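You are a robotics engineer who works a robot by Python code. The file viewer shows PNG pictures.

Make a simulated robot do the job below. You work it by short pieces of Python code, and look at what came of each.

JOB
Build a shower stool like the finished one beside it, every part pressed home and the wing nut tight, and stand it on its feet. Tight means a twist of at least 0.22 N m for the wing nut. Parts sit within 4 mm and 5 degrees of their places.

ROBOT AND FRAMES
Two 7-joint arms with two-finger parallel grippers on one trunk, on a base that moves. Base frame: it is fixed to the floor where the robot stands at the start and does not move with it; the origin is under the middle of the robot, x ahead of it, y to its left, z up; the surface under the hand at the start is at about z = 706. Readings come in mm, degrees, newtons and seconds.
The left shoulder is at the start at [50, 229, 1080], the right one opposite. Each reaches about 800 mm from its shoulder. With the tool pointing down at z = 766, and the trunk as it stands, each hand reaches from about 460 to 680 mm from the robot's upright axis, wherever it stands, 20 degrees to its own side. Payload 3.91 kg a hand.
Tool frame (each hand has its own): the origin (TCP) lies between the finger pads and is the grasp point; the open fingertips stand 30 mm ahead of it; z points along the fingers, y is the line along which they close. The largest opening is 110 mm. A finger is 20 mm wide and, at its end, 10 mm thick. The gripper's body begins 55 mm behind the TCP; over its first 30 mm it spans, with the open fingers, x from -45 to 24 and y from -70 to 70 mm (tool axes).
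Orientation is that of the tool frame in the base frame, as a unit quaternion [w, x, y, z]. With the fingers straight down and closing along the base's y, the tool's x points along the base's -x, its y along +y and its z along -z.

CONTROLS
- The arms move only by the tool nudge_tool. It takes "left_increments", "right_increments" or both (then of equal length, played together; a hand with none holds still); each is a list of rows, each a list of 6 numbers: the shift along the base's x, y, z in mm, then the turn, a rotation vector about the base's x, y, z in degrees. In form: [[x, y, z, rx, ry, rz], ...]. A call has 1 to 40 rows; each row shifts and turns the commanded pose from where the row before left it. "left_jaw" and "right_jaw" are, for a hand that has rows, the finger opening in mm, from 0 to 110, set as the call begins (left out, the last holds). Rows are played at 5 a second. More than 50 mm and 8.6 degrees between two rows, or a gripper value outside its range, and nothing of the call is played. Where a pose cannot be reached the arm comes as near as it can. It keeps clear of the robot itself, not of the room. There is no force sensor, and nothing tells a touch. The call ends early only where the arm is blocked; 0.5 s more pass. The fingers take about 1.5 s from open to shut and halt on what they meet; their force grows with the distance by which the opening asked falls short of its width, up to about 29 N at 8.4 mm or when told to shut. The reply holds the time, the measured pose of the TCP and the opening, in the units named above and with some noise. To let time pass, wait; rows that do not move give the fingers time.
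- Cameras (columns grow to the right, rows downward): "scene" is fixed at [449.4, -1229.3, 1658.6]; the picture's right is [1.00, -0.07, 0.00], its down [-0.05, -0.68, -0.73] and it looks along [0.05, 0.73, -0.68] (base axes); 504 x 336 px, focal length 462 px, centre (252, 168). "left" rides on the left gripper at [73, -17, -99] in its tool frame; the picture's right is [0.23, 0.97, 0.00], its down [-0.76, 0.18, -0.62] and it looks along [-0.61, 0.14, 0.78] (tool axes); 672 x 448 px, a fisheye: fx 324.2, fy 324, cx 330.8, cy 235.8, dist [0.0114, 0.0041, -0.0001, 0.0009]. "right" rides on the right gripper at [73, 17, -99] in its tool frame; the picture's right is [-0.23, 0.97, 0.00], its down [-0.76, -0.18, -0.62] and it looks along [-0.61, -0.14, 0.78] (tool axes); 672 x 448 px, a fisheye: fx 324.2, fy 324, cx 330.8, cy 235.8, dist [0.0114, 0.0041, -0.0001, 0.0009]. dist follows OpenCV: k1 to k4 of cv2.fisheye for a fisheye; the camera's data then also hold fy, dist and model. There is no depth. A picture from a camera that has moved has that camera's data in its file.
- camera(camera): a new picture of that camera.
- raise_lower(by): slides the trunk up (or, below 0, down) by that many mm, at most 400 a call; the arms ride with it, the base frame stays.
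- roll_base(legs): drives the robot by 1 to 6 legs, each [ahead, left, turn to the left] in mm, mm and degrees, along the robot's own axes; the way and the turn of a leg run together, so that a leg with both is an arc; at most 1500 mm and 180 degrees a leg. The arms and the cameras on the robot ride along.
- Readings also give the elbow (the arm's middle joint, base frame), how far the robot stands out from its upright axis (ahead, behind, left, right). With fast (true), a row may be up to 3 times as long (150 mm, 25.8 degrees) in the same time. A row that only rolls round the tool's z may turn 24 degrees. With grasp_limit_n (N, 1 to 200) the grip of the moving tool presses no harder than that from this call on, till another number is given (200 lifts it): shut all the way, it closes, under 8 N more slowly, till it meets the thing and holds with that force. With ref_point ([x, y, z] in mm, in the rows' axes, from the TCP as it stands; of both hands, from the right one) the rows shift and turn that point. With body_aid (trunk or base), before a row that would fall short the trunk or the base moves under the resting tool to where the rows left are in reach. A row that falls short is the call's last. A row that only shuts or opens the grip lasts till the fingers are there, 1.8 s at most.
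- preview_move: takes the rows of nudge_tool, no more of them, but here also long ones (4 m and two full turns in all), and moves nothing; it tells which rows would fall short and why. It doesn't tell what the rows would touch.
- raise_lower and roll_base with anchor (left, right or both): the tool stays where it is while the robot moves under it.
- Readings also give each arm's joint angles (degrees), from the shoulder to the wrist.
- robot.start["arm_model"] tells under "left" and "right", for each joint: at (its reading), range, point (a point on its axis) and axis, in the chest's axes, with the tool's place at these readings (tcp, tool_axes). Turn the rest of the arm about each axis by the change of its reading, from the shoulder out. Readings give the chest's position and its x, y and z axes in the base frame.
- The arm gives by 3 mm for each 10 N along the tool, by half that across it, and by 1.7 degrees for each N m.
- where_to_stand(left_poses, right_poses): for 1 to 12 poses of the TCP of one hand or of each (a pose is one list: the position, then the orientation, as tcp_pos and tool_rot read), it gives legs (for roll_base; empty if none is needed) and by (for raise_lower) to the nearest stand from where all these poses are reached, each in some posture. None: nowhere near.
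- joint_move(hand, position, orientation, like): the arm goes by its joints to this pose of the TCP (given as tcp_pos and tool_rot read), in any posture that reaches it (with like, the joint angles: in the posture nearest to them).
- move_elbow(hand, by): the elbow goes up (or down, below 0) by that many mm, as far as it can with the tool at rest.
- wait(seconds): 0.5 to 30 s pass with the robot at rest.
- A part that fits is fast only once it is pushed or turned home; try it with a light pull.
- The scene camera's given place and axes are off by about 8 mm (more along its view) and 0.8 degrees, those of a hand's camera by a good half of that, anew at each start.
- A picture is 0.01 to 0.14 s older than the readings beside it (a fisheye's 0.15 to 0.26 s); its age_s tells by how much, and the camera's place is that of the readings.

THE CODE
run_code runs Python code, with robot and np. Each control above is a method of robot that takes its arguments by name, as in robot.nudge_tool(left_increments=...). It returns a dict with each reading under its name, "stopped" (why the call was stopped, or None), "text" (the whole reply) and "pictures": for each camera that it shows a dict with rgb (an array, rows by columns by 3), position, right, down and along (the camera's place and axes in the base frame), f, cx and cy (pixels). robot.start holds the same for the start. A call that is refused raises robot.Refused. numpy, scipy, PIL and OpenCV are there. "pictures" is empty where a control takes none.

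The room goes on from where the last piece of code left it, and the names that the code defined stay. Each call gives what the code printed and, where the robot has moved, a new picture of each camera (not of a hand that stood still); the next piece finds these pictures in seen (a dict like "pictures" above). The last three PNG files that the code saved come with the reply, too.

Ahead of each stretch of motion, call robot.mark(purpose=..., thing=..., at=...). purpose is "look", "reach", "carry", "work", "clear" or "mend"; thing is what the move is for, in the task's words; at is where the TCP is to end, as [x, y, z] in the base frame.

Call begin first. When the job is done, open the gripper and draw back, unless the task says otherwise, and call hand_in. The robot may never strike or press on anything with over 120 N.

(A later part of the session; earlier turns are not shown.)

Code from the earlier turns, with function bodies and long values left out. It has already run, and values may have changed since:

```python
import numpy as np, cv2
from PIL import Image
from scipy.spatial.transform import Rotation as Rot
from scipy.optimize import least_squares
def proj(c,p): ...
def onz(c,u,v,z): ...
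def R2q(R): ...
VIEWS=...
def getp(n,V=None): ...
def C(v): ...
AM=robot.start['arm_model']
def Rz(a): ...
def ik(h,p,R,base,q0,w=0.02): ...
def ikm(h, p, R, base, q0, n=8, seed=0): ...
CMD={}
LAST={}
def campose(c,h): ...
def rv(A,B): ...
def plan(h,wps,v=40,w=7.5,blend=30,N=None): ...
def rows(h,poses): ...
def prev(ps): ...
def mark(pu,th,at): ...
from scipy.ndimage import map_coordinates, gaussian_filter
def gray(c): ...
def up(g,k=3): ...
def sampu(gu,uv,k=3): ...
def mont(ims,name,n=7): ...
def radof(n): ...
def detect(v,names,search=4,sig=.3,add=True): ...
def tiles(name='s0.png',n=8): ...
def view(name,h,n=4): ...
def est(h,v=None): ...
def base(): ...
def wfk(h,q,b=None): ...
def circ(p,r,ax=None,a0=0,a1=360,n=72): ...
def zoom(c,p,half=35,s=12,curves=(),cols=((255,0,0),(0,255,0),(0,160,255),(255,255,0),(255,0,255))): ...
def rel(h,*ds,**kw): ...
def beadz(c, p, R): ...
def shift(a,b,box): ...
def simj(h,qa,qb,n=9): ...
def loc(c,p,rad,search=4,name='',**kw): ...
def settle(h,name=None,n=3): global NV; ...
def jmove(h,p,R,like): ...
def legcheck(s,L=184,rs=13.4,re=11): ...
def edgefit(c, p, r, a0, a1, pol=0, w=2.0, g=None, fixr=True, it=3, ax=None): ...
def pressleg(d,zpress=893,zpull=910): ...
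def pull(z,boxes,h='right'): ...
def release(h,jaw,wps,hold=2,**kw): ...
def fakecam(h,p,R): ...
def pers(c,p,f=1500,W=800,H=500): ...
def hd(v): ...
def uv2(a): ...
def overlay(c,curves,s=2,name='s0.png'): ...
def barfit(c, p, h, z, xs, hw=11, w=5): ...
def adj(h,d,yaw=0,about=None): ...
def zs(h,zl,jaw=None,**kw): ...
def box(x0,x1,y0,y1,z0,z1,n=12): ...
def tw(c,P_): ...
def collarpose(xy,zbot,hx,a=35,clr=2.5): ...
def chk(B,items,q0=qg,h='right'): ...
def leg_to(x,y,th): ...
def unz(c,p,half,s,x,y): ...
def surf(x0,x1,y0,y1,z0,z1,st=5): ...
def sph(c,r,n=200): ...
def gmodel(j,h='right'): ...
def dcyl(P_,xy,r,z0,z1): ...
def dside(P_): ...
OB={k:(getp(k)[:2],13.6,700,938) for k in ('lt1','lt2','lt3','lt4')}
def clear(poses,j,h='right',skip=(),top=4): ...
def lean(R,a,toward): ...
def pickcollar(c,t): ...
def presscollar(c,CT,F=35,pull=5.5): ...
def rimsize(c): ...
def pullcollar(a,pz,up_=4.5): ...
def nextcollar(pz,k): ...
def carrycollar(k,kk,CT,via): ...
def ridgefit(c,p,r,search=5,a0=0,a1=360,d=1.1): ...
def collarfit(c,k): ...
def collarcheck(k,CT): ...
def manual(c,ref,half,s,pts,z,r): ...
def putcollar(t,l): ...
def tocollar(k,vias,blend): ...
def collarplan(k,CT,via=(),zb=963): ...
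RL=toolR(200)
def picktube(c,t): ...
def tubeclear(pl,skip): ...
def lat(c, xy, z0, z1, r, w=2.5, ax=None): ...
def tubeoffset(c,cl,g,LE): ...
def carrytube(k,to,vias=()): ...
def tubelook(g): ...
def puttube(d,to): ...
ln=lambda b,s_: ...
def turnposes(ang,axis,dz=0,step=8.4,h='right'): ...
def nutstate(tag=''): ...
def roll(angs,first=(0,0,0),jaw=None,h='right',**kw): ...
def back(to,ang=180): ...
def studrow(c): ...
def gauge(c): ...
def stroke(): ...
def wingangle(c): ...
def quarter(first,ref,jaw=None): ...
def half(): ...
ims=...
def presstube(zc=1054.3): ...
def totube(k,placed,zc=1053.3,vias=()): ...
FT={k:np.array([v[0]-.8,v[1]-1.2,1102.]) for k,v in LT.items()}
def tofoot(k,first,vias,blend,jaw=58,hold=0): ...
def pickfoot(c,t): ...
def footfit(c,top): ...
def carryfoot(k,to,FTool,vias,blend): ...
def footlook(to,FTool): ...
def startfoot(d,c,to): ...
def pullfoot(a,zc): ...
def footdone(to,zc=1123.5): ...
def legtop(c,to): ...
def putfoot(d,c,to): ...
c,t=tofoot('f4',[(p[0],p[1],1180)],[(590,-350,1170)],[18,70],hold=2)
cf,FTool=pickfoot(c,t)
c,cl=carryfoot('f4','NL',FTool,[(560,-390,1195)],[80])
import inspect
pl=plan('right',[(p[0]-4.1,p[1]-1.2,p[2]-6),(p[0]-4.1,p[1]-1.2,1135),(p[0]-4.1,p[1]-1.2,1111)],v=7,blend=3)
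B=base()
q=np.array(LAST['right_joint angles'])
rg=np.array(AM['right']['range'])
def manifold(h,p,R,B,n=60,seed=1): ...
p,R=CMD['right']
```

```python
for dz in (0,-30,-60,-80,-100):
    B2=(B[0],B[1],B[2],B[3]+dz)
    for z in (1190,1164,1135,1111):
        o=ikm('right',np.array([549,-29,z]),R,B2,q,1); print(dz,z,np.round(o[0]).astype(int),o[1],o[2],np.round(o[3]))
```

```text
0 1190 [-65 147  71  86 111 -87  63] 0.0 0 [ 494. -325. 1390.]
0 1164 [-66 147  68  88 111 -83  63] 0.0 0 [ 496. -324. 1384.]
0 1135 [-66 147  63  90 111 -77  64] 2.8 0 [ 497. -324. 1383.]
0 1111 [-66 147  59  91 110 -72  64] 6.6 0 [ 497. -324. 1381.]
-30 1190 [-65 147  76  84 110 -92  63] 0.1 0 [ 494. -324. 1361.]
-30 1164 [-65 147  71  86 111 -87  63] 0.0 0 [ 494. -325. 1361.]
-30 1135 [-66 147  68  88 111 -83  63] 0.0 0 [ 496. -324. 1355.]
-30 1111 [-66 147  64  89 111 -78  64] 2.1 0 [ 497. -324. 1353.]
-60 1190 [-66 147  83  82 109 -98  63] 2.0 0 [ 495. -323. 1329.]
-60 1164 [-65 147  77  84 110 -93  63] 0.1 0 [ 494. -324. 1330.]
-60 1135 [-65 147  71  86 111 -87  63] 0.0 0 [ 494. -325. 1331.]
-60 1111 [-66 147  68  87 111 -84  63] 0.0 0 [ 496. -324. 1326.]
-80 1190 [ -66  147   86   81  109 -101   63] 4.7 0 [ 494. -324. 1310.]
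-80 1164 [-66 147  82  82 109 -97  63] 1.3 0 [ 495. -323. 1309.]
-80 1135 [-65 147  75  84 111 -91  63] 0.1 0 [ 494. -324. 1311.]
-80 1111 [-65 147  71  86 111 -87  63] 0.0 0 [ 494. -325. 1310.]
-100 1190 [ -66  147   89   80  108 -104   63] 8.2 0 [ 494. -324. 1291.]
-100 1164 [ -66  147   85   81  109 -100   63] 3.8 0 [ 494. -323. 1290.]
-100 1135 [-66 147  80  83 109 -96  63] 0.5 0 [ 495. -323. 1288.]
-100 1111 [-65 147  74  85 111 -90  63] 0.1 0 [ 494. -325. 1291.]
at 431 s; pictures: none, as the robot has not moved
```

```python
CEN=np.array([603,-133.5]); 
A=np.array([549-656,-31+236,0.]); A/=np.linalg.norm(A); U=np.array([A[1],-A[0],0]); print(A,U,hd(A) if True else 0)
def Raxis(th): return Rot.from_rotvec(A*np.radians(th)).as_matrix()
print('up ->',Raxis(90)@[0,0,1],'(legs direction at +90)')
def sideR(h):
    z=A if h=='right' else -A; x=np.array([0,0,1.]); return np.column_stack([x,np.cross(z,x),z])
qR=np.array([45,40,-40,70,0,-40,0.]); qL=np.array([45,40,40,70,0,-40,0.])
print(np.array(AM['left']['range']).T)
Bt=(33.8,-175,34.1,1020)
for h,s in (('right',-1),('left',1)):
    p=np.array([*CEN,808])+A*116*s
    o=manifold(h,p,sideR(h),Bt,40); o.sort(key=lambda t:(t[0][5]>0,t[1][2])); print(h,p)
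    for qq,el in o[::2]: print('  ',np.round(qq).astype(int),np.round(el).astype(int))
```

```text
[-0.5  0.9  0. ] [0.9 0.5 0. ] 117.56236246502961
up -> [0.9 0.5 0. ] (legs direction at +90)
[[ -66.  -23. -147.    2. -164. -115. -172.]
 [ 170.  147.  147.  144.  164.  115.  172.]]
right [ 656.7 -236.3  808. ]
   [  37   39    6   41  115 -115   87] [ 445 -409  839]
   [  37   44  -10   41  129 -110   84] [ 448 -430  853]
   [  40   50  -27   41  143 -106   80] [ 454 -446  872]
   [  46   55  -51   41  159 -103   73] [ 462 -457  898]
   [  72   57 -112   41 -164 -102   58] [ 487 -448  957]
   [  76   56 -121   41 -159 -103   56] [ 490 -443  964]
   [  81   54 -136   41 -149 -105   52] [ 496 -431  976]
   [  84   51 -147   41 -141 -106   49] [ 501 -420  983]
   [ 37  41  -1  41 -58 113 -94] [ 447 -419  845]
   [ 37  44  -7  41 -53 111 -96] [ 448 -427  851]
   [  41   51  -31   41  -34  105 -102] [ 455 -449  877]
   [  45   54  -47   41  -23  103 -106] [ 461 -456  894]
   [  46   55  -49   41  -22  103 -106] [ 462 -457  896]
   [  55   58  -73   41   -7  101 -113] [ 471 -459  921]
   [  69   58 -105   41   12  102 -120] [ 484 -451  951]
   [  83   53 -142   41   35  105 -129] [ 499 -425  979]
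left [549.3 -30.7 808. ]
   [ 44  -8 -35  53 107 -64  94] [161 123 810]
   [ 47  -4 -46  53 119 -59  91] [161 146 820]
   [ 49  -2 -50  53 124 -57  90] [162 155 826]
   [ 56   2 -67  53 145 -51  83] [167 182 851]
   [  73    3 -104   53 -164  -48   60] [192 206 923]
   [  79    1 -118   53 -145  -51   51] [205 201 952]
   [  87   -5 -139   53 -119  -59   43] [224 179 988]
   [ 39 -18 -12  53 -97  76 -85] [168  70 804]
   [ 48  -3 -50  53 -56  57 -90] [162 153 825]
   [ 54   1 -64  53 -39  52 -96] [166 178 846]
   [ 57   2 -70  53 -31  50 -99] [169 186 857]
   [  63    4  -84   53  -12   48 -107] [177 200 883]
   [  73    3 -106   53   18   48 -121] [194 206 926]
   [  77    2 -114   53   30   50 -126] [201 204 943]
at 431 s; pictures: none, as the robot has not moved
```

```python
p,R=CMD['right']
prev({'right':[(p+[0,0,20],R),(p+[0,0,40],R),(p+[0,0,56],R)]})
mark('work','foot',[549,-29,1122])
r=robot.raise_lower(by=-55,anchor='right'); LAST.update(r); print(r['text'])
c,cl=footlook('NL',FTool); g2=legtop(c,'NL'); print(c['tp'],cl['tp'],rv(RL,c['tR']))
```

```text
every row is in reach
time_s: 432.1
left_tcp_pos: [471.6, 181.2, 1125.7]
left_tool_rot: [0.178, 0.565, 0.796, -0.125]
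left_gripper_width: 90.3
left_joint angles: [85.9, 17.0, -67.1, 61.1, 98.0, -94.6, -59.7]
left_elbow: [152.6, 272.0, 1216.6]
right_tcp_pos: [553.5, -28.4, 1166.0]
right_tool_rot: [0.0, -0.173, 0.985, -0.003]
right_gripper_width: 40.4
right_joint angles: [-65.5, 146.8, 75.9, 83.6, 109.9, -92.4, 62.6]
right_elbow: [498.0, -320.7, 1335.4]
trunk travel left (down, up): [-447.0, 56.0]
robot x, y, heading: [33.8, -175.0, 34.1]
stands out: [633.0, 295.0, 375.0, 452.0]
chest position: [34.4, -174.9, 1228.6]
chest axes: [[0.8255, 0.5645, 0.0], [-0.5645, 0.8255, 0.0], [0.0, 0.0, 1.0]]
foot top [ 550.1  -30.4 1154.5] (array([ 552.4,  -29.7, 1154.5]), (np.float64(18.4), np.float64(19.6)), np.float64(48.094188492280814)) end [ 552.5  -29.8 1119. ] leg [ 549.5  -29.5 1102. ]
FR [ 660.4 -237.9 1115.5] d [ 4.9 -0.4  0. ] (np.float64(18.2), np.float64(21.4)) 78
NR [ 500.8 -187.8 1102. ] d [ 1.2 -0.4  0. ] (np.float64(11.6), np.float64(12.4)) 1005
(array([-0.1,  1. ]), np.float64(-110.16863717548445), np.float64(-0.15)) -108.91863717548445
leg top [ 548.4  -31.  1102. ] w -0.25 edge 3.13
[ 553.3  -28.8 1164.4] [ 471.1  182.8 1124.7] [-0.3 -0.3 -0. ]
at 433 s; pictures: scene, left, s0.png, s1.png
```

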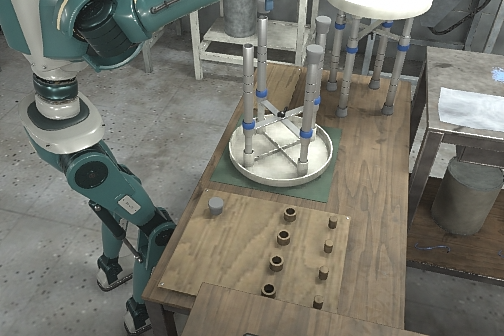

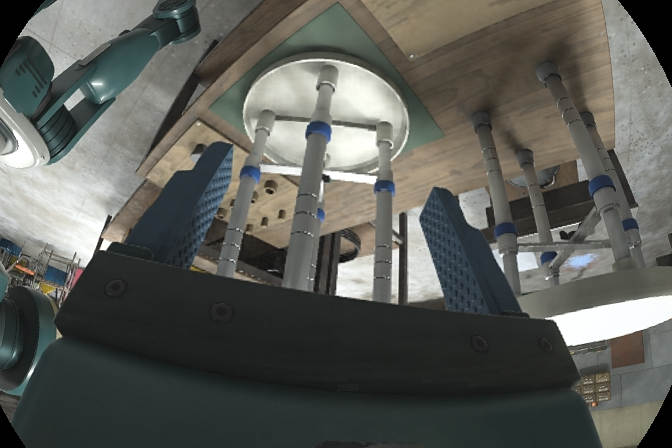

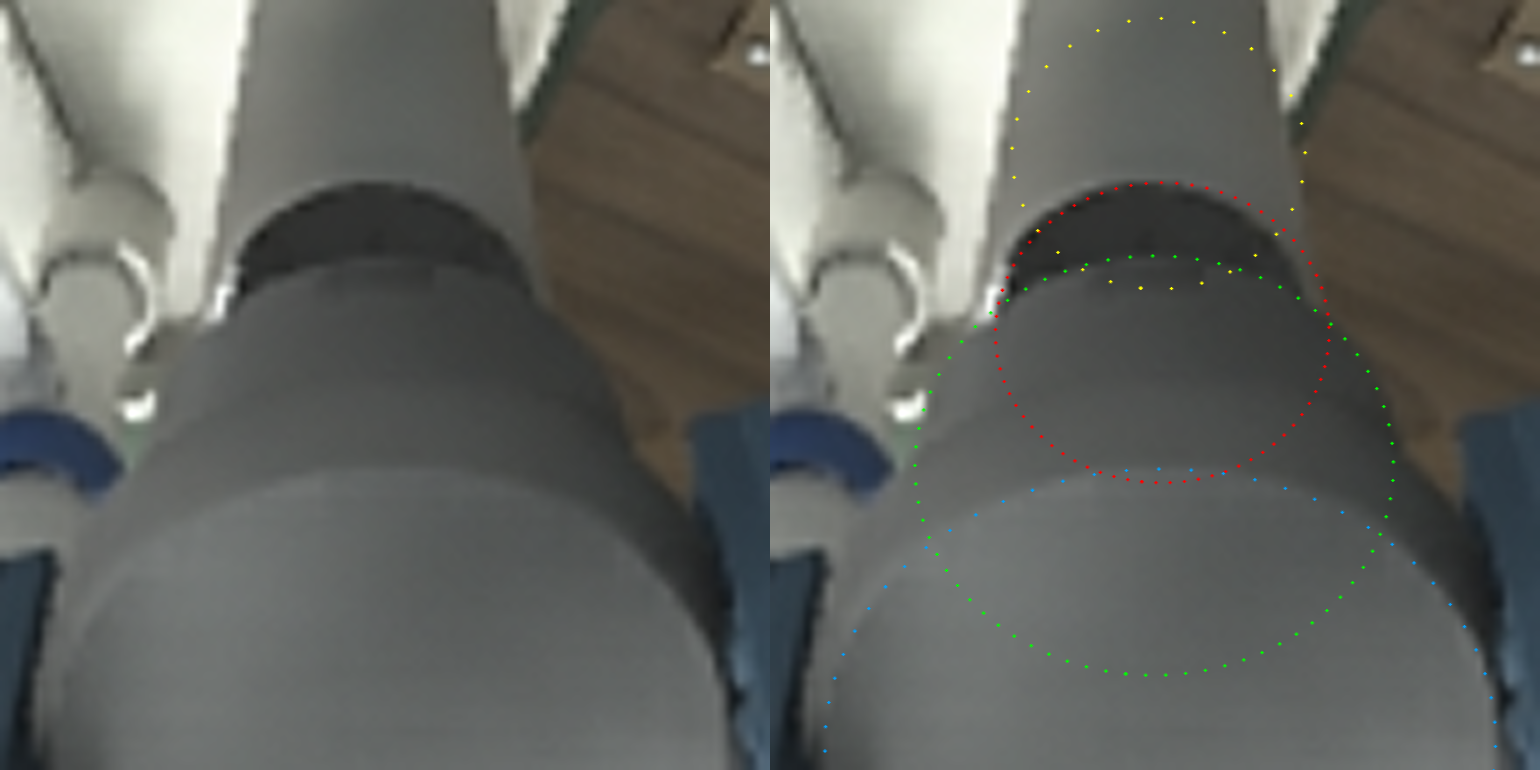

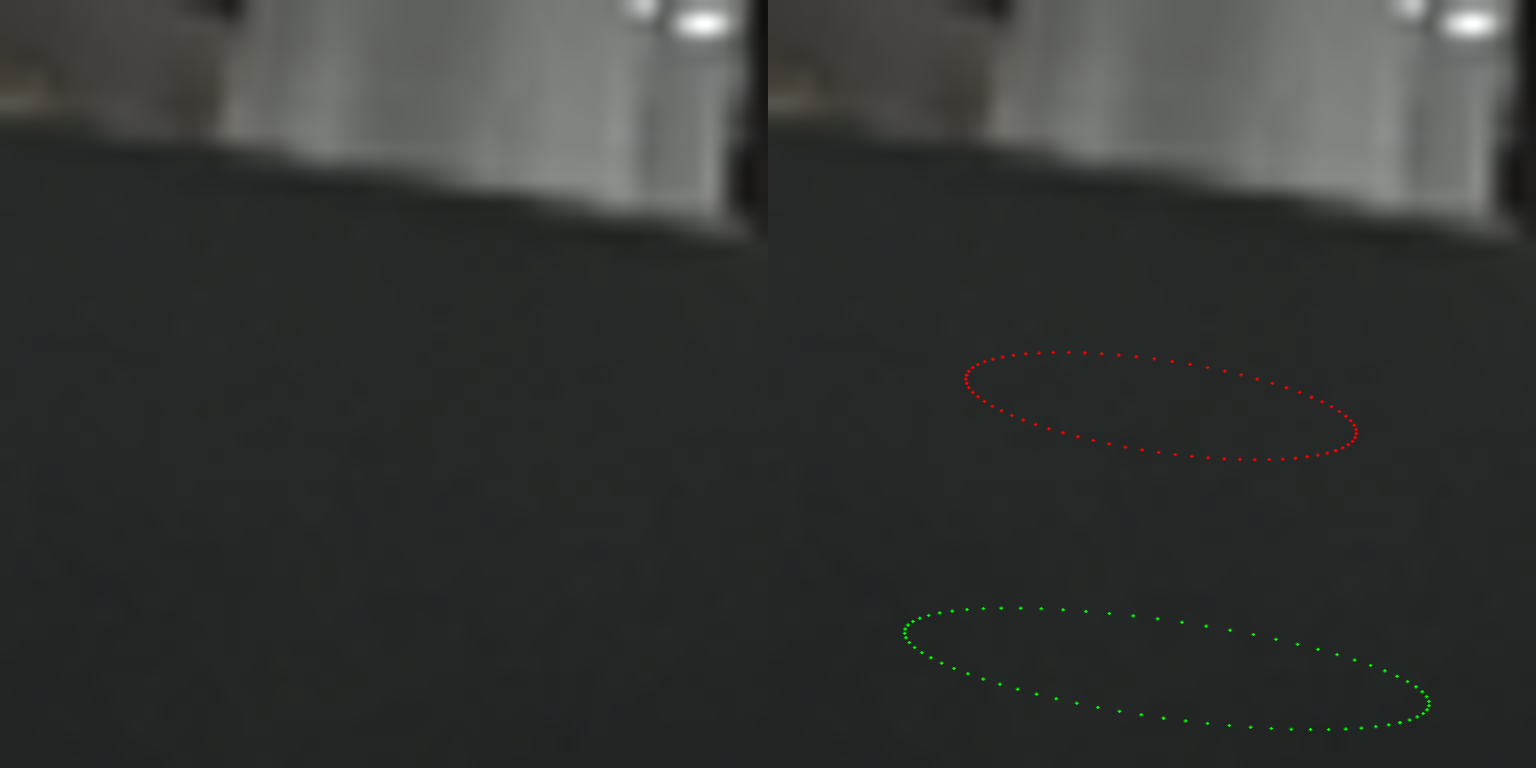

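```python
CMD['left']=(np.array([471.,182,1125]),CMD['left'][1])
p,R=CMD['right']
pl=plan('right',[(p[0]-4.1,p[1]-1.2,p[2]-6),(p[0]-4.1,p[1]-1.2,1135),(p[0]-4.1,p[1]-1.2,1111)],v=7,blend=3)
tx=robot.preview_move(right_increments=rows('right',pl))['text']; print(tx)
if tx.startswith('every'):
    b=putfoot((-4.1,-1.2),c,'NL'); print(LAST['right_joint angles'])
```

```text
every row is in reach
right tcp [ 550.2  -30.8 1136.7] err [ 1.5 -1.7  0.6] rot [-0.3 -0.4 -0.1] jaw 40.4 q [-64 147  69  87 112 -86  63] elb [ 497 -327 1341]
foot moved in grip (-0.04, 0.34) [ 548.4  -31.6 1136.2]
right tcp [ 550.2  -29.8 1125.9] err [ 1.5 -0.7 14.9] rot [-0.1 -0.6  0. ] jaw 40.2 q [-64 147  68  87 111 -84  63] elb [ 496 -321 1337]
[ 549.4  -29.7 1124.9] foot moved in grip (-0.17, 0.28)
right tcp [ 550.6  -30.1 1125.9] err [ 1.9 -1.  -2.6] rot [-0.1 -0.5  0.1] jaw 40.3 q [-64 147  68  88 111 -84  63] elb [ 496 -323 1336]
z 1124.9 1124.9 grooves (0.17, 0.52) collar (0.23, 0.58) foot (0.07, 0.22)
[-64.0, 146.6, 67.9, 87.7, 111.3, -84.3, 63.4]
at 438 s; pictures: scene, right
```

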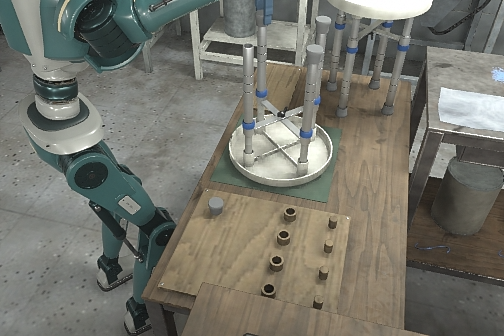

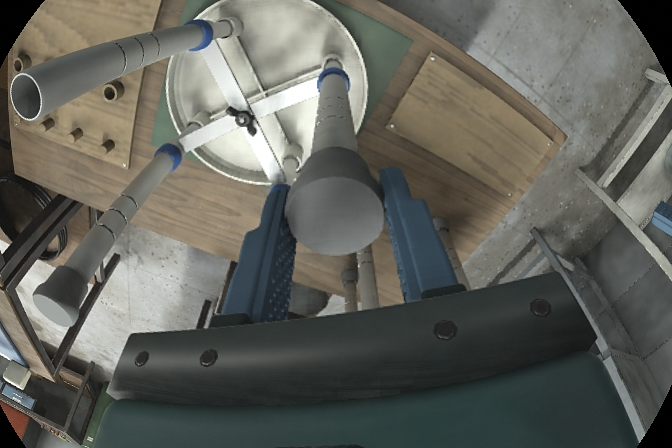

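```python
p=footdone('NL'); print(p)
u=getp('f1'); print(u)
pl=[CMD['right']]*2+plan('right',[(p[0],p[1],1178),(580,-350,1172),(u[0],u[1],880),(u[0],u[1],795)],v=46,blend=[16,70,45])
print(len(pl),clear(pl[3:],58)); prev({'right':pl})
# posture by continuation with the model
B=base(); q=np.array(LAST['right_joint angles'])
for pp,RR in pl[2:]:
    q,e,el=ik('right',pp,RR,B,q,w=.02); print(np.round(pp),np.round(q).astype(int),round(e,1),np.round(el))
```

```text
[ 548.7  -29.1 1122.3]
[ 402.1 -374.   741.5]
21 [('finger-f1', 24.5), ('finger-FNL', 26.4), ('finger-NL', 40.8), ('finger-NR', 51.9)]
every row is in reach
[ 549.  -29. 1138.] [-65 147  71  86 111 -87  63] 0.0 [ 494. -325. 1337.]
[ 549.  -31. 1171.] [-64 147  75  84 112 -92  63] 0.0 [ 492. -326. 1343.]
[ 553.  -74. 1177.] [-61 140  74  90 111 -93  62] 0.0 [ 491. -367. 1342.]
[ 557. -118. 1176.] [-60 132  74  96 110 -95  60] 0.0 [ 486. -409. 1334.]
[ 562. -163. 1175.] [-58 124  73 100 109 -97  57] 0.0 [ 477. -448. 1323.]
[ 566. -208. 1175.] [-56 116  73 104 107 -99  53] 0.0 [ 464. -485. 1309.]
[ 570. -252. 1174.] [ -54  109   73  106  105 -103   49] 0.0 [ 448. -517. 1292.]
[ 574. -297. 1172.] [ -53  102   73  107  103 -106   44] 0.0 [ 429. -545. 1273.]
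[ 568. -337. 1155.] [ -52   94   73  110  100 -108   39] 0.0 [ 406. -571. 1248.]
[ 548. -354. 1119.] [ -54   87   71  117   96 -106   39] 0.0 [ 383. -590. 1224.]
[ 525. -357. 1081.] [ -57   82   68  123   93 -102   40] 0.0 [ 363. -603. 1207.]
[ 501. -361. 1043.] [-60  77  65 129  88 -98  42] 0.0 [ 342. -613. 1194.]
[ 478. -364. 1005.] [-63  73  60 134  82 -92  43] 0.0 [ 322. -621. 1185.]
[ 455. -367.  966.] [-66  70  54 137  74 -87  44] 0.0 [ 305. -626. 1180.]
[ 431. -370.  928.] [-66  67  44 138  66 -82  45] 0.0 [ 289. -630. 1170.]
[ 411. -373.  888.] [-66  66  33 138  57 -75  47] 0.0 [ 283. -630. 1165.]
[ 402. -374.  844.] [-61  68  19 133  50 -68  50] 0.0 [ 295. -626. 1159.]
[ 402. -374.  811.] [-52  67   7 128  46 -65  50] 0.0 [ 296. -619. 1138.]
[ 402. -374.  795.] [-48  65   2 125  44 -65  49] 0.0 [ 293. -616. 1126.]
at 439 s; pictures: scene
```

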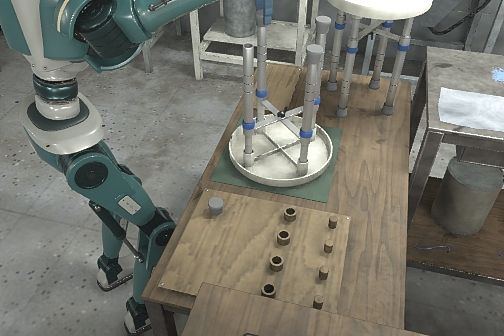

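```python
c,t=tofoot('f1',[(p[0],p[1],1178)],[(580,-350,1172)],[16,70],hold=2)
```

```text
21 every row is in reach [('finger-f1', 24.5), ('finger-FNL', 26.4), ('finger-NL', 40.8), ('finger-NR', 51.9)]
right tcp [ 402.9 -375.2  795.7] err [ 0.8 -1.2  0.7] rot [-0.1 -0.   0.2] jaw 58.1 q [-45  46  10 125  40 -78  33] elb [ 220 -602 1065]
f1 [ 400.7 -374.6  741.5] d [-1.4 -0.6  0. ] (np.float64(18.6), np.float64(19.8)) 53
at 444 s; pictures: scene, right, s0.png
```

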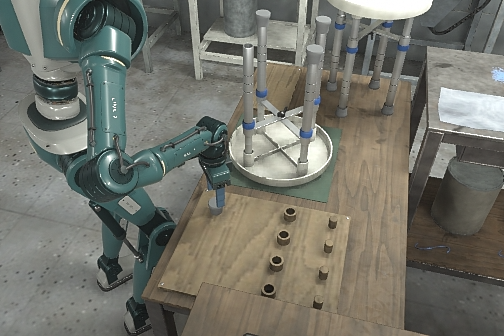

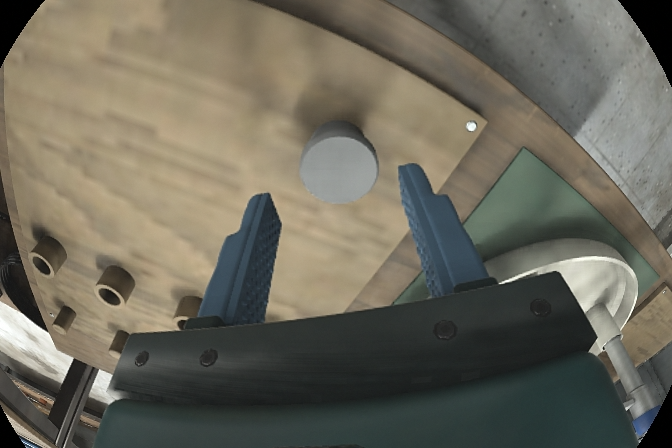

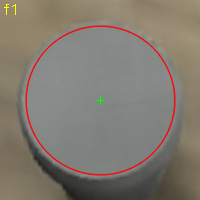

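```python
cf,FTool=pickfoot(c,t); FTool[1]=-.4
B=base(); q=np.array(LAST['right_joint angles'])
o=manifold('right',CMD['right'][0],RL,B,80); o=[x for x in o if x[0][5]<0]; o.sort(key=lambda t:t[0][0])
for qq,el in o: print('  ',np.round(qq).astype(int),np.round(el).astype(int))
```

```text
right tcp [ 403.1 -374.1  750.7] err [ 1.6 -1.5  1.2] rot [0.  0.  0.1] jaw 58.1 q [-41  44   3 117  36 -73  32] elb [ 221 -584 1046]
right tcp [ 403.4 -373.7  749.4] err [ 1.9 -1.1 -0.1] rot [-0.1 -0.   0.1] jaw 40.7 q [-41  44   3 117  36 -73  32] elb [ 221 -584 1046]
foot (array([ 401.1, -374.7,  741.9]), (np.float64(18.4), np.float64(19.6)), np.float64(23.697015863303594)) [ 1.7 -0.3  8.3]
   [-38  28  12 117  29 -82  17] [ 162 -544 1000]
   [-34  16  18 117  23 -87   6] [ 130 -498  973]
   [-31   8  23 117  18 -90  -2] [ 114 -460  957]
   [-30  72 -25 117  41 -54  57] [ 337 -599 1127]
   [-29  72 -26 117  41 -54  58] [ 338 -598 1128]
   [-27  -1  29 117  12 -93 -12] [ 103 -412  943]
   [-24  74 -32 117  41 -52  60] [ 350 -595 1136]
   [-23  75 -34 117  41 -52  61] [ 353 -594 1137]
   [-20  76 -38 117  41 -51  62] [ 358 -592 1141]
   [-19  77 -40 117  41 -50  63] [ 361 -591 1142]
   [-12 -20  48 117  -4 -95 -37] [ 114 -286  935]
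   [ -8 -23  52 117  -8 -94 -42] [ 121 -263  937]
   [ 15  81 -77 117  40 -45  71] [ 392 -575 1162]
   [ 15  81 -77 117  40 -45  71] [ 392 -575 1162]
   [ 19  81 -81 117  40 -45  72] [ 394 -573 1163]
   [ 19  81 -82 117  40 -45  72] [ 394 -573 1163]
   [ 28  81 -92 117  40 -44  73] [ 400 -570 1167]
   [ 33  81 -97 117  40 -43  74] [ 403 -568 1168]
   [ 35  81 -99 117  40 -43  74] [ 404 -567 1169]
   [  43   80 -108  117   39  -42   76] [ 409 -563 1172]
   [  55   80 -121  117   39  -41   79] [ 417 -556 1177]
   [  58   79 -125  117   38  -40   80] [ 420 -554 1179]
   [  61   79 -128  117   38  -40   81] [ 422 -552 1180]
   [  63  -22  130  117  -39  -65 -103] [ 359 -111 1081]
   [  63   78 -130  117   38  -40   81] [ 424 -550 1181]
   [  67  -18  135  117  -40  -61 -108] [ 380 -117 1097]
   [  72  -13  141  117  -41  -56 -115] [ 409 -131 1118]
   [  75   76 -144  117   36  -37   86] [ 437 -537 1189]
   [  77   75 -147  117   36  -36   88] [ 441 -534 1190]
   [156 105 147 117  41 -52  61] [ 351 -594 1137]
   [156 105 147 117  41 -52  61] [ 351 -594 1137]
   [158 104 144 117  41 -51  62] [ 356 -593 1139]
   [160 104 143 117  41 -51  62] [ 358 -592 1141]
   [170 102 130 117  41 -49  66] [ 372 -586 1149]
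   [170 102 130 117  41 -49  66] [ 372 -586 1149]
   [170 102 130 117  41 -49  66] [ 372 -586 1149]
at 447 s; pictures: scene, right
```

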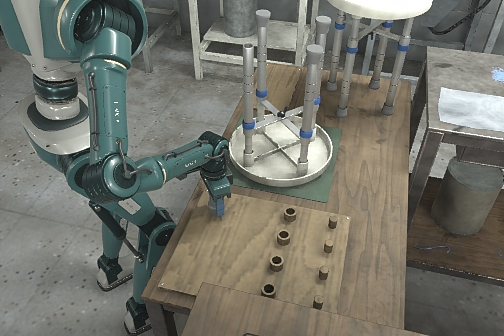

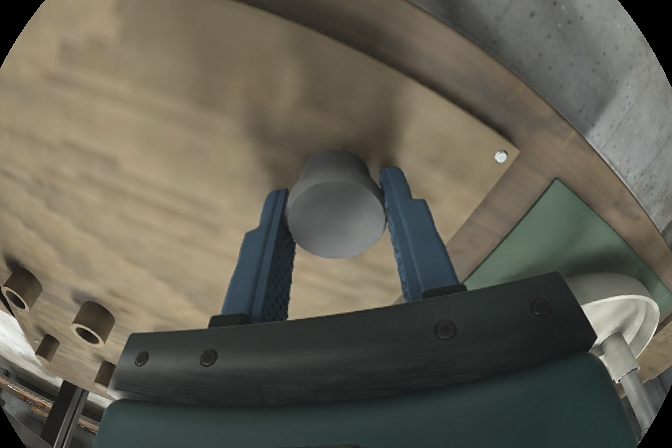

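```python
p=CMD['right'][0]; g=FT['NR']
def cont(h,pl,q,B,show=2,w=.02):
    for i,(pp,RR) in enumerate(pl):
        q,e,el=ik(h,pp,RR,B,q,w=w)
        if show and (i%show==0 or i==len(pl)-1): print('  ',np.round(pp),np.round(q).astype(int),round(e,1),np.round(el))
    return q
for vias,bl in (([(540,-360,1190)],[70]),([(590,-370,880),(590,-350,1185)],[90,60]),([(560,-340,860),(580,-320,1185)],[70,50])):
    pl=plan('right',[(p[0],p[1],800)]+vias+[(g[0],g[1],1185),(g[0],g[1],1164)],v=46,blend=[30]+bl+[14]); print(vias,len(pl),clear(pl[1:],42,skip=('f1',)))
    cont('right',pl,q,B); prev({'right':pl})
```

```text
[(540, -360, 1190)] 16 [('finger-NR', 31.7), ('body-NR', 97.8), ('finger-FFR', 115.4), ('finger-FNL', 116.2)]
   [ 402. -373.  765.] [-42  45   5 120  37 -75  32] 0.0 [ 218. -591. 1050.]
   [ 416. -371.  841.] [-45  49  17 131  46 -85  34] 0.0 [ 231. -605. 1073.]
   [ 446. -369.  924.] [-41  54  30 135  60 -97  36] 0.0 [ 264. -607. 1087.]
   [ 475. -366. 1008.] [ -33   63   40  134   76 -108   39] 0.0 [ 312. -603. 1109.]
   [ 505. -363. 1091.] [ -25   74   46  127   90 -114   42] 0.0 [ 359. -596. 1159.]
   [ 530. -345. 1172.] [ -23   90   49  117  103 -113   44] 0.0 [ 393. -583. 1239.]
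   [ 517. -262. 1187.] [ -29  108   50  116  113 -100   54] 0.0 [ 420. -540. 1318.]
   [ 500. -188. 1179.] [-36 122  53 115 118 -89  62] 0.0 [ 441. -483. 1363.]
   [ 500. -187. 1164.] [-38 122  52 117 116 -87  63] 0.0 [ 444. -483. 1359.]
every row is in reach
[(590, -370, 880), (590, -350, 1185)] 18 [('finger-NR', 31.7), ('body-FFR', 63.5), ('body-FR', 71.0), ('wrist-FFR', 80.5)]
   [ 402. -373.  765.] [-42  45   5 120  37 -75  32] 0.0 [ 218. -591. 1050.]
   [ 446. -372.  819.] [-38  50  12 123  47 -82  32] 0.0 [ 252. -595. 1063.]
   [ 527. -371.  855.] [-23  57  10 112  56 -88  27] 0.0 [ 311. -579. 1067.]
   [ 583. -367.  921.] [ -8  63   8 106  64 -96  25] 0.0 [ 359. -566. 1087.]
   [ 590. -362. 1008.] [   0   69   10  109   73 -106   28] 0.0 [ 384. -566. 1120.]
   [ 590. -356. 1097.] [  19   76    2  108   83 -115   33] 0.0 [ 409. -561. 1162.]
   [ 579. -330. 1176.] [  91   82  -64  106   98 -115   40] 0.1 [ 425. -554. 1237.]
   [ 537. -254. 1185.] [  97   72  -70  112  103 -114   57] 0.0 [ 457. -515. 1248.]
   [ 500. -188. 1179.] [  97   62  -71  115  105 -111   71] 0.0 [ 485. -466. 1255.]
   [ 500. -187. 1164.] [  96   63  -72  117  103 -109   71] 0.0 [ 484. -469. 1250.]
every row is in reach
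[(560, -340, 860), (580, -320, 1185)] 17 [('finger-NR', 31.7), ('body-FFR', 53.3), ('body-FR', 62.8), ('wrist-FFR', 65.7)]
   [ 402. -373.  765.] [-42  45   5 120  37 -75  32] 0.0 [ 218. -591. 1050.]
   [ 447. -363.  817.] [-36  50  10 122  46 -83  33] 0.0 [ 257. -590. 1057.]
   [ 528. -346.  853.] [-16  55   5 112  53 -91  29] 0.0 [ 320. -564. 1051.]
   [ 564. -336.  931.] [  -3   59    5  112   62 -102   30] 0.0 [ 362. -552. 1071.]
   [ 570. -330. 1020.] [   8   64    6  114   71 -113   35] 0.0 [ 393. -547. 1100.]
   [ 575. -325. 1110.] [  35   76  -13  111   87 -115   40] 0.0 [ 422. -551. 1174.]
   [ 563. -292. 1183.] [  95   77  -68  108  100 -115   48] 0.0 [ 442. -535. 1243.]
   [ 517. -215. 1185.] [  96   66  -69  114  104 -113   65] 0.0 [ 475. -486. 1251.]
   [ 500. -187. 1164.] [  95   62  -70  117  103 -110   71] 0.0 [ 484. -468. 1247.]
every row is in reach
at 447 s; pictures: scene
```

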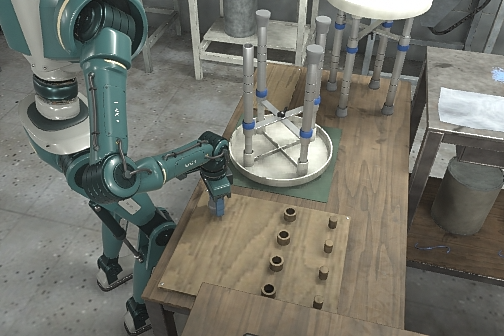

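```python
FT['NR']=np.array([500.8,-187.8,1102.])
c,cl=carryfoot('f1','NR',FTool,[(545,-360,1188)],[70])
g2=legtop(c,'NR')
```

```text
16 every row is in reach [('finger-NR', 31.6), ('body-NR', 98.2), ('finger-FFR', 111.9), ('finger-FNL', 114.8)] [(17.0, 'NR'), (100.0, 'FFR'), (111.3, 'FR')]
right tcp [ 505.2 -188.2 1164.7] err [ 3.  -1.3  0.7] rot [0.  0.  0.1] jaw 40.7 q [-41 120  56 116 115 -90  63] elb [ 450 -480 1345]
foot top [ 501.5 -188.2 1156. ] (array([ 502.9, -187.9, 1156. ]), (np.float64(18.8), np.float64(20.0)), np.float64(34.52661520018248)) end [ 503.  -188.  1120.5] leg [ 500.8 -187.8 1102. ]
NL [ 548.9  -30.2 1115.5] d [-0.6 -0.7  0. ] (np.float64(21.8), np.float64(20.2)) 82
(array([-0.2,  1. ]), np.float64(-261.67298293405696), np.float64(0.05)) -261.722982934057
leg top [ 499.  -187.9 1102. ] w 0.12 edge 2.44
at 451 s; pictures: scene, right, s0.png, s1.png
```

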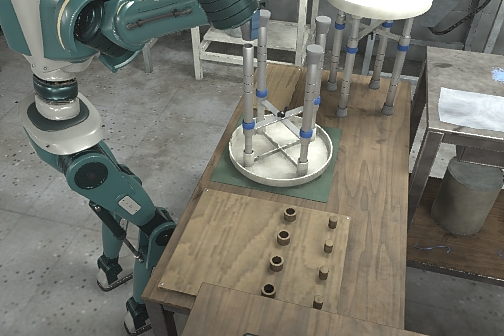

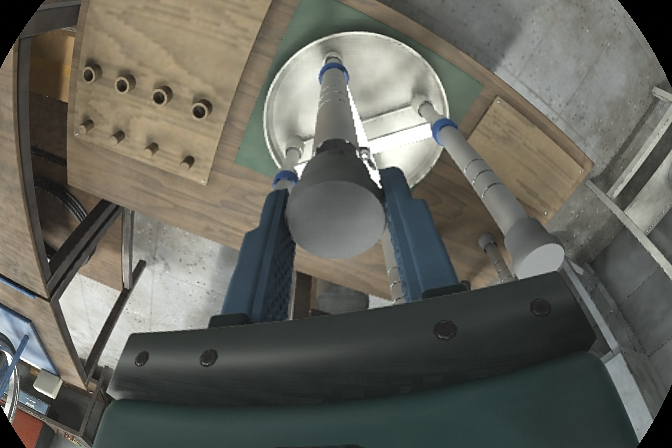

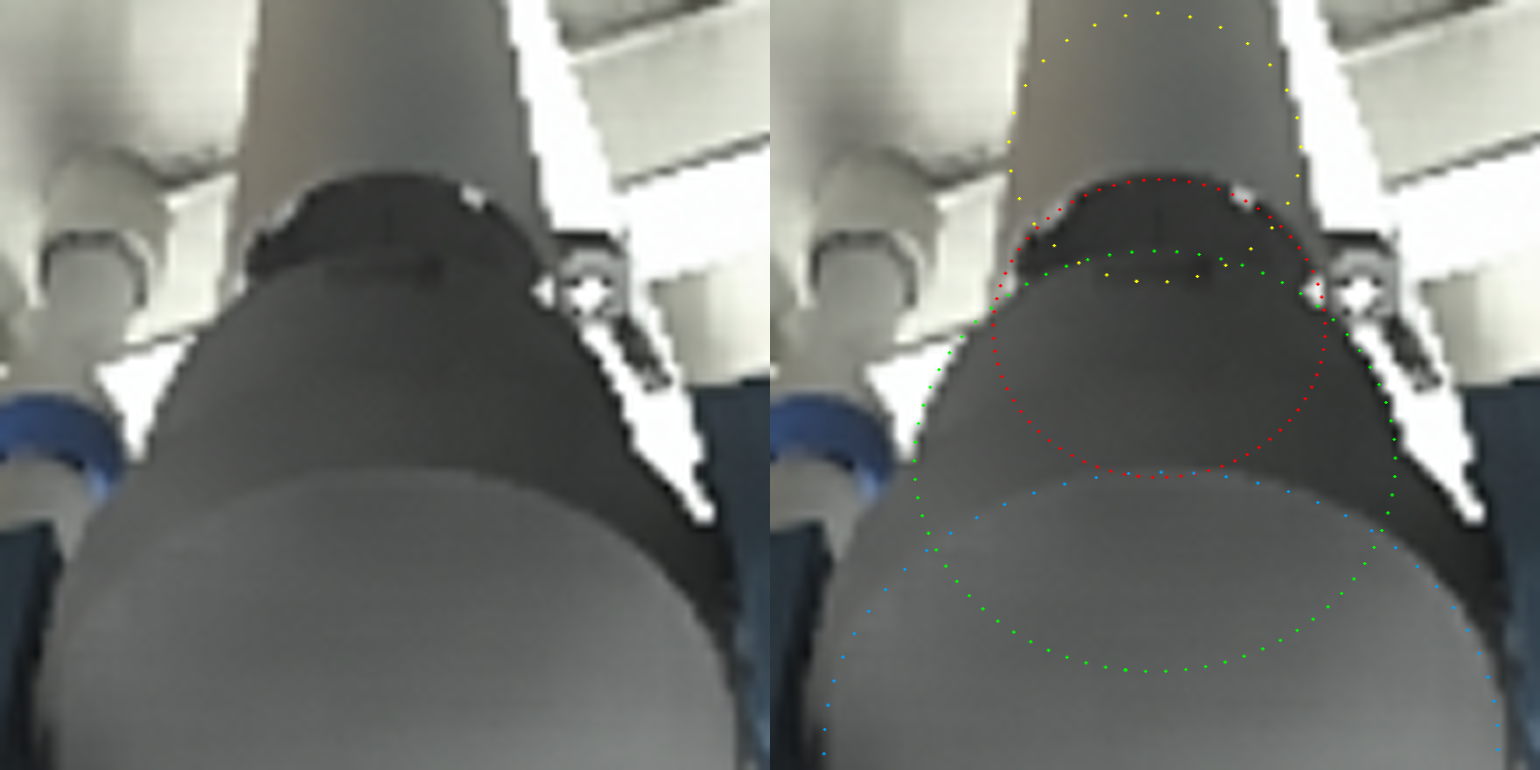

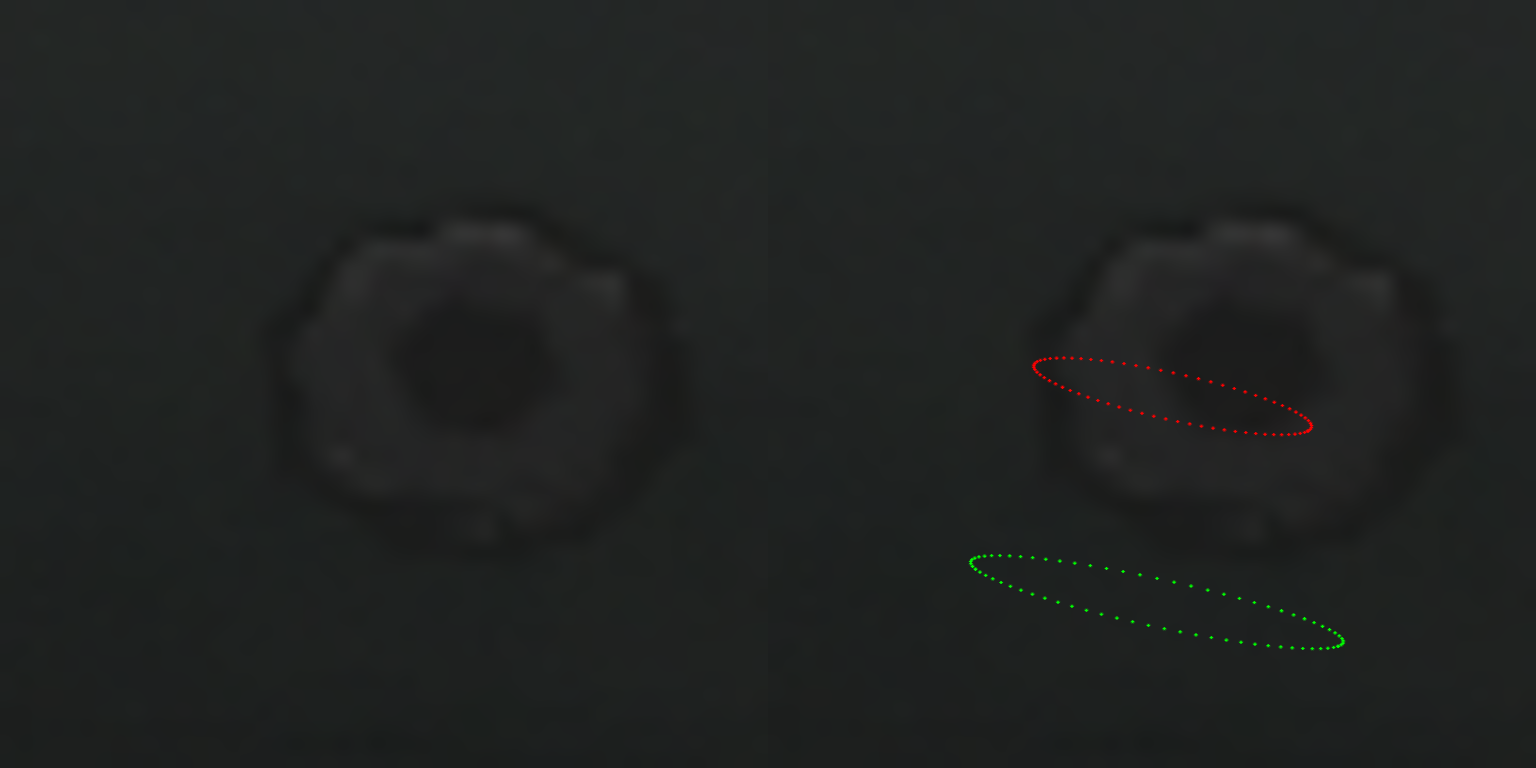

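```python
p,R=CMD['right']
pl=plan('right',[(p[0]-4.0,p[1],p[2]-6),(p[0]-4.0,p[1],1135),(p[0]-4.0,p[1],1111)],v=7,blend=3)
tx=robot.preview_move(right_increments=rows('right',pl))['text']; print(tx)
if tx.startswith('every'):
    b=putfoot((-4.0,0),c,'NR'); print(LAST['right_joint angles'])
```

```text
every row is in reach
right tcp [ 500.4 -187.1 1138.9] err [ 2.2 -0.2  2.7] rot [ 0.  -0.2  0. ] jaw 40.7 q [-43 119  54 119 112 -86  65] elb [ 452 -485 1340]
foot moved in grip (0.04, 0.4) [ 500.5 -187.4 1138.8]
right tcp [ 501.5 -186.9 1124.8] err [ 3.3 -0.  13.8] rot [-0.1 -0.6  0. ] jaw 40.7 q [-44 119  53 120 110 -84  65] elb [ 457 -485 1337]
[ 498.4 -186.7 1123.8] foot moved in grip (-0.14, -0.77)
right tcp [ 499.9 -188.  1128. ] err [ 1.7 -1.1 -0.5] rot [-0.1 -0.1  0. ] jaw 40.7 q [-44 119  55 120 110 -86  65] elb [ 453 -484 1333]
z 1123.8 1129.3 grooves (0.2, 0.98) collar (0.41, 1.63) foot (0.1, 0.31)
[-44.4, 118.8, 54.6, 119.6, 110.3, -85.6, 65.3]
at 457 s; pictures: scene, right
```

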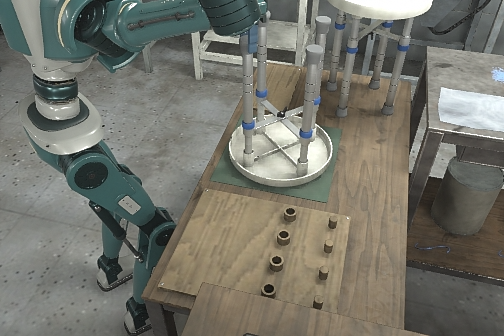

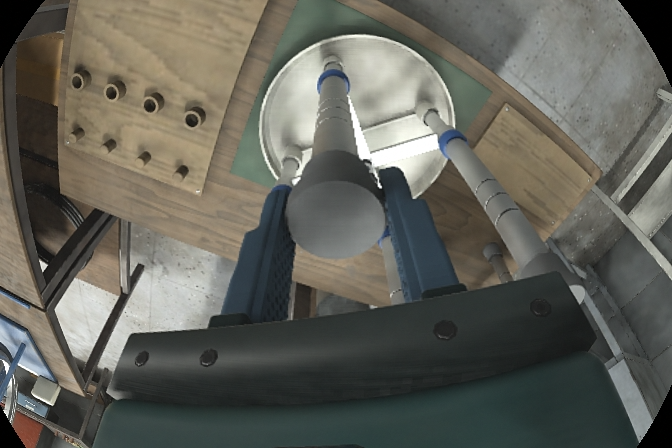

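```python
print(list(VIEWS)[-6:])
names=[k for k in VIEWS if k.startswith('R')][-8:]
for k in names:
    p_,R_=campose(VIEWS[k][1],'right'); print(k,p_,rv(RL,R_))
```

```text
['R151', 'R152', 'L153', 'R154', 'R155', 'R156']
R148 [ 549.4  -29.7 1124.9] [ 0.  -0.7  0. ]
R149 [ 549.1  -29.9 1124.9] [-0.2 -0.5  0.2]
R150 [ 401.3 -376.   794.9] [-0.1 -0.   0.1]
R151 [ 402.5 -373.8  750.2] [-0.2 -0.1  0.2]
R152 [ 502.9 -187.3 1164.3] [-0.1 -0.   0.2]
R154 [ 500.5 -187.4 1138.8] [ 0.  -0.3 -0. ]
R155 [ 498.4 -186.7 1123.8] [-0.1 -0.6  0.1]
R156 [ 499.3 -186.6 1129.3] [-0.  -0.3  0. ]
at 457 s; pictures: none, as the robot has not moved
```

```python
def withp(k):
    c=C(k); c['tp'],c['tR']=campose(VIEWS[k][1],'right'); return c
def relmotion(a,b,boxes,z):
    # camera motion from a to b, from patches lying at height z
    P=[];Q=[]
    for (u,v),zz in zip(boxes,z):
        s=shift(a,b,(u-14,v-14,u+14,v+14))
        if s is None: continue
        P.append(onz(a,(u,v),zz)); Q.append(np.array([u,v])+s)
    P=np.array(P);Q=np.array(Q)
    def f(x):
        c=dict(a); Rr=Rot.from_rotvec(np.radians(x[3:])).as_matrix()
        c['position']=a['tp']+x[:3]+Rr@(a['position']-a['tp'])
        for k in('right','down','along'): c[k]=Rr@a[k]
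        return (proj(c,P)-Q).ravel()
    s=least_squares(f,np.zeros(6),loss='soft_l1',f_scale=.2); return s.x,np.abs(s.fun).round(1)
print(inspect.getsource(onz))
a5,a6,a4=withp('R155'),withp('R156'),withp('R154')
tb=[(80,80),(115,90),(154,103),(196,118),(75,135),(108,146),(143,158),(180,172),(200,190),(507,106),(597,175),(490,92),(233,176),(262,12)]
tz=[725,725,725,725,725,725,725,725,706,706,706,700,700,706]
np.set_printoptions(precision=2)
print('press->pull table',*relmotion(a5,a6,tb,tz))
sb=[(428,118),(452,145),(487,195),(505,220),(290,162),(335,80),(333,115),(360,38),(270,85),(440,80)]
for u,v in sb: print((u,v),shift(a5,a6,(u-14,v-14,u+14,v+14)))
for u,v in tb: print('t',(u,v),shift(a5,a6,(u-14,v-14,u+14,v+14)))
from PIL import Image
ims=[cv2.resize(withp(k)['rgb'][50:200,295:380].astype(np.uint8),None,fx=5,fy=5,interpolation=cv2.INTER_CUBIC) for k in ('R148','R149','R155','R156')]
Image.fromarray(np.hstack(ims)).save('s0.png')
```

```text
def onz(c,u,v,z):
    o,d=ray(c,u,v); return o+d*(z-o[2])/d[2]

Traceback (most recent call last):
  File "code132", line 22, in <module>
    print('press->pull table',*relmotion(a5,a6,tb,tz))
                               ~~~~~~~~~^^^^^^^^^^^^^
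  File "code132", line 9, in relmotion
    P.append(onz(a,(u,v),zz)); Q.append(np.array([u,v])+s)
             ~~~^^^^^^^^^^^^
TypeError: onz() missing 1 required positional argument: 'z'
at 457 s; pictures: none, as the robot has not moved
```

```python
def relmotion(a,b,boxes,z):
    P=[];Q=[]
    for (u,v),zz in zip(boxes,z):
        s=shift(a,b,(u-14,max(v-14,0),u+14,v+14))
        if s is None: continue
        P.append(onz(a,u,v,zz)); Q.append(np.array([u,v])+s)
    P=np.array(P);Q=np.array(Q)
    def f(x):
        c=dict(a); Rr=Rot.from_rotvec(np.radians(x[3:])).as_matrix()
        c['position']=a['tp']+x[:3]+Rr@(a['position']-a['tp'])
        for k in('right','down','along'): c[k]=Rr@a[k]
        return (proj(c,P)-Q).ravel()
    s=least_squares(f,np.zeros(6),loss='soft_l1',f_scale=.2); return s.x,np.abs(s.fun).round(1)
print('press->pull table',*relmotion(a5,a6,tb,tz))
sb=[(428,118),(452,145),(487,195),(505,220),(290,162),(335,80),(333,115),(360,38),(270,85),(440,80)]
for u,v in sb: print((u,v),shift(a5,a6,(u-14,v-14,u+14,v+14)))
for u,v in tb: print('t',(u,v),shift(a5,a6,(u-14,max(v-14,0),u+14,v+14)))
from PIL import Image
ims=[cv2.resize(withp(k)['rgb'][50:200,295:380].astype(np.uint8),None,fx=5,fy=5,interpolation=cv2.INTER_CUBIC) for k in ('R148','R149','R155','R156')]
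Image.fromarray(np.hstack(ims)).save('s0.png')
```

```text
press->pull table [-0.8  -0.43  4.17 -0.11  0.4  -0.02] [0.  0.  0.1 0.  0.  0.  0.  0.  0.1 0.1 0.1 0.  0.1 0.  0.1 0.  0.  0.  0.2 0.2 0.  0.  0.2 0.1 0.  0.  0.  0. ]
(428, 118) (-0.59, 1.01)
(452, 145) (-0.63, 0.59)
(487, 195) (-1.78, -1.01)
(505, 220) (-1.8, -1.67)
(290, 162) (0.57, 0.77)
(335, 80) (0.34, 1.38)
(333, 115) (-0.02, 0.11)
(360, 38) (0.55, 2.16)
(270, 85) (1.22, 1.22)
(440, 80) (-1.35, 0.62)
t (80, 80) (2.4, 1.17)
t (115, 90) (2.3, 1.3)
t (154, 103) (2.0, 1.34)
t (196, 118) (1.63, 1.33)
t (75, 135) (1.99, 0.79)
t (108, 146) (1.86, 0.93)
t (143, 158) (1.67, 0.96)
t (180, 172) (1.61, 0.91)
t (200, 190) (1.29, 0.9)
t (507, 106) (-1.08, 1.23)
t (597, 175) (-0.9, 0.95)
t (490, 92) (-0.69, 1.65)
t (233, 176) (1.1, 1.04)
t (262, 12) (1.25, 2.4)
at 457 s; pictures: s0.png
```

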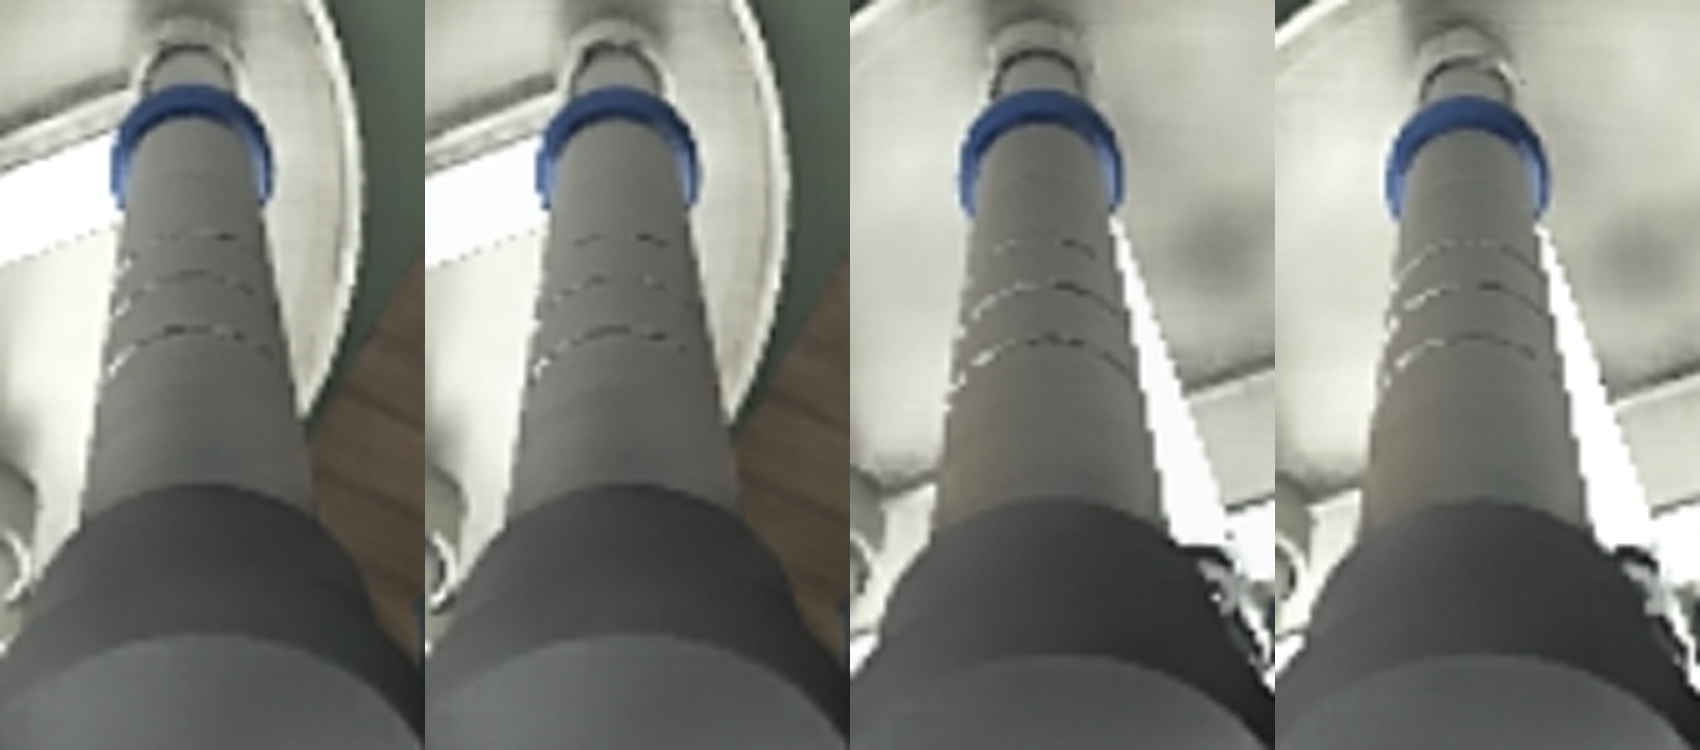

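```python
sb=[(428,118),(452,145),(487,195),(505,220),(290,162),(335,80),(333,110),(360,38),(270,85),(440,80),(262,125),(452,110),(300,52),(405,48)]
sz=[758,865,975,1010,758,865,990,738,738,738,738,738,738,738]
print('press->pull stool',*relmotion(a5,a6,sb,sz))
print('start->press table',relmotion(a4,a5,tb,tz)[0])
def groove(c,g):
    d=c['position']-g; d[2]=0; d/=np.linalg.norm(d); zz=np.arange(940,1060,.25); gu=up(gray(c)); I=[]
    for a_ in np.radians(np.arange(-50,51,5)):
        e=Rz(np.degrees(a_))@d; P=np.column_stack([np.tile(g[:2]+13.5*e[:2],(len(zz),1)),zz]); I.append(sampu(gu,proj(c,P)))
    I=np.array(I); I=np.abs(I-gaussian_filter(I,(0,30))).mean(0); I=gaussian_filter(I,4)
    from scipy.signal import find_peaks
    k=find_peaks(I,prominence=.5)[0]; return zz[k],I[k].round(1)
for k in ('R154','R155','R156'): print(k,withp(k)['tp'],*groove(withp(k),np.array([499,-187.5,1102])))
for k in ('R148','R149'): print(k,withp(k)['tp'],*groove(withp(k),np.array([548.5,-31,1102])))
```

```text
press->pull stool [-0.38  0.03  4.79 -0.15  0.44 -0.04] [0.  0.1 0.4 0.1 0.1 0.1 0.2 0.1 0.2 0.1 0.1 0.1 0.1 0.1 0.5 0.1 0.1 0.3 0.6 0.9 0.1 0.  0.  0.3 0.7 0.4 0.4 0. ]
start->press table [ -0.55  -0.66 -14.4    0.11  -0.46  -0.03]
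R154 [ 500.45 -187.4  1138.79] [ 979.75 1004.75 1028.   1052.5 ] [ 7.8  6.5 11.2  2. ]
R155 [ 498.43 -186.72 1123.82] [ 969.5   995.25 1020.5 ] [ 4.5 13.9 14.2]
R156 [ 499.3  -186.59 1129.33] [ 977.5  1002.   1026.75] [ 6.9 13.1 12.1]
R148 [ 549.4   -29.73 1124.88] [ 975.5   999.5  1023.25 1048.75] [ 5.8  7.3 11.7  1.5]
R149 [ 549.14  -29.93 1124.91] [ 970.5   996.   1021.25 1044.25] [ 5.2  5.1 11.3  1.6]
at 457 s; pictures: none, as the robot has not moved
```

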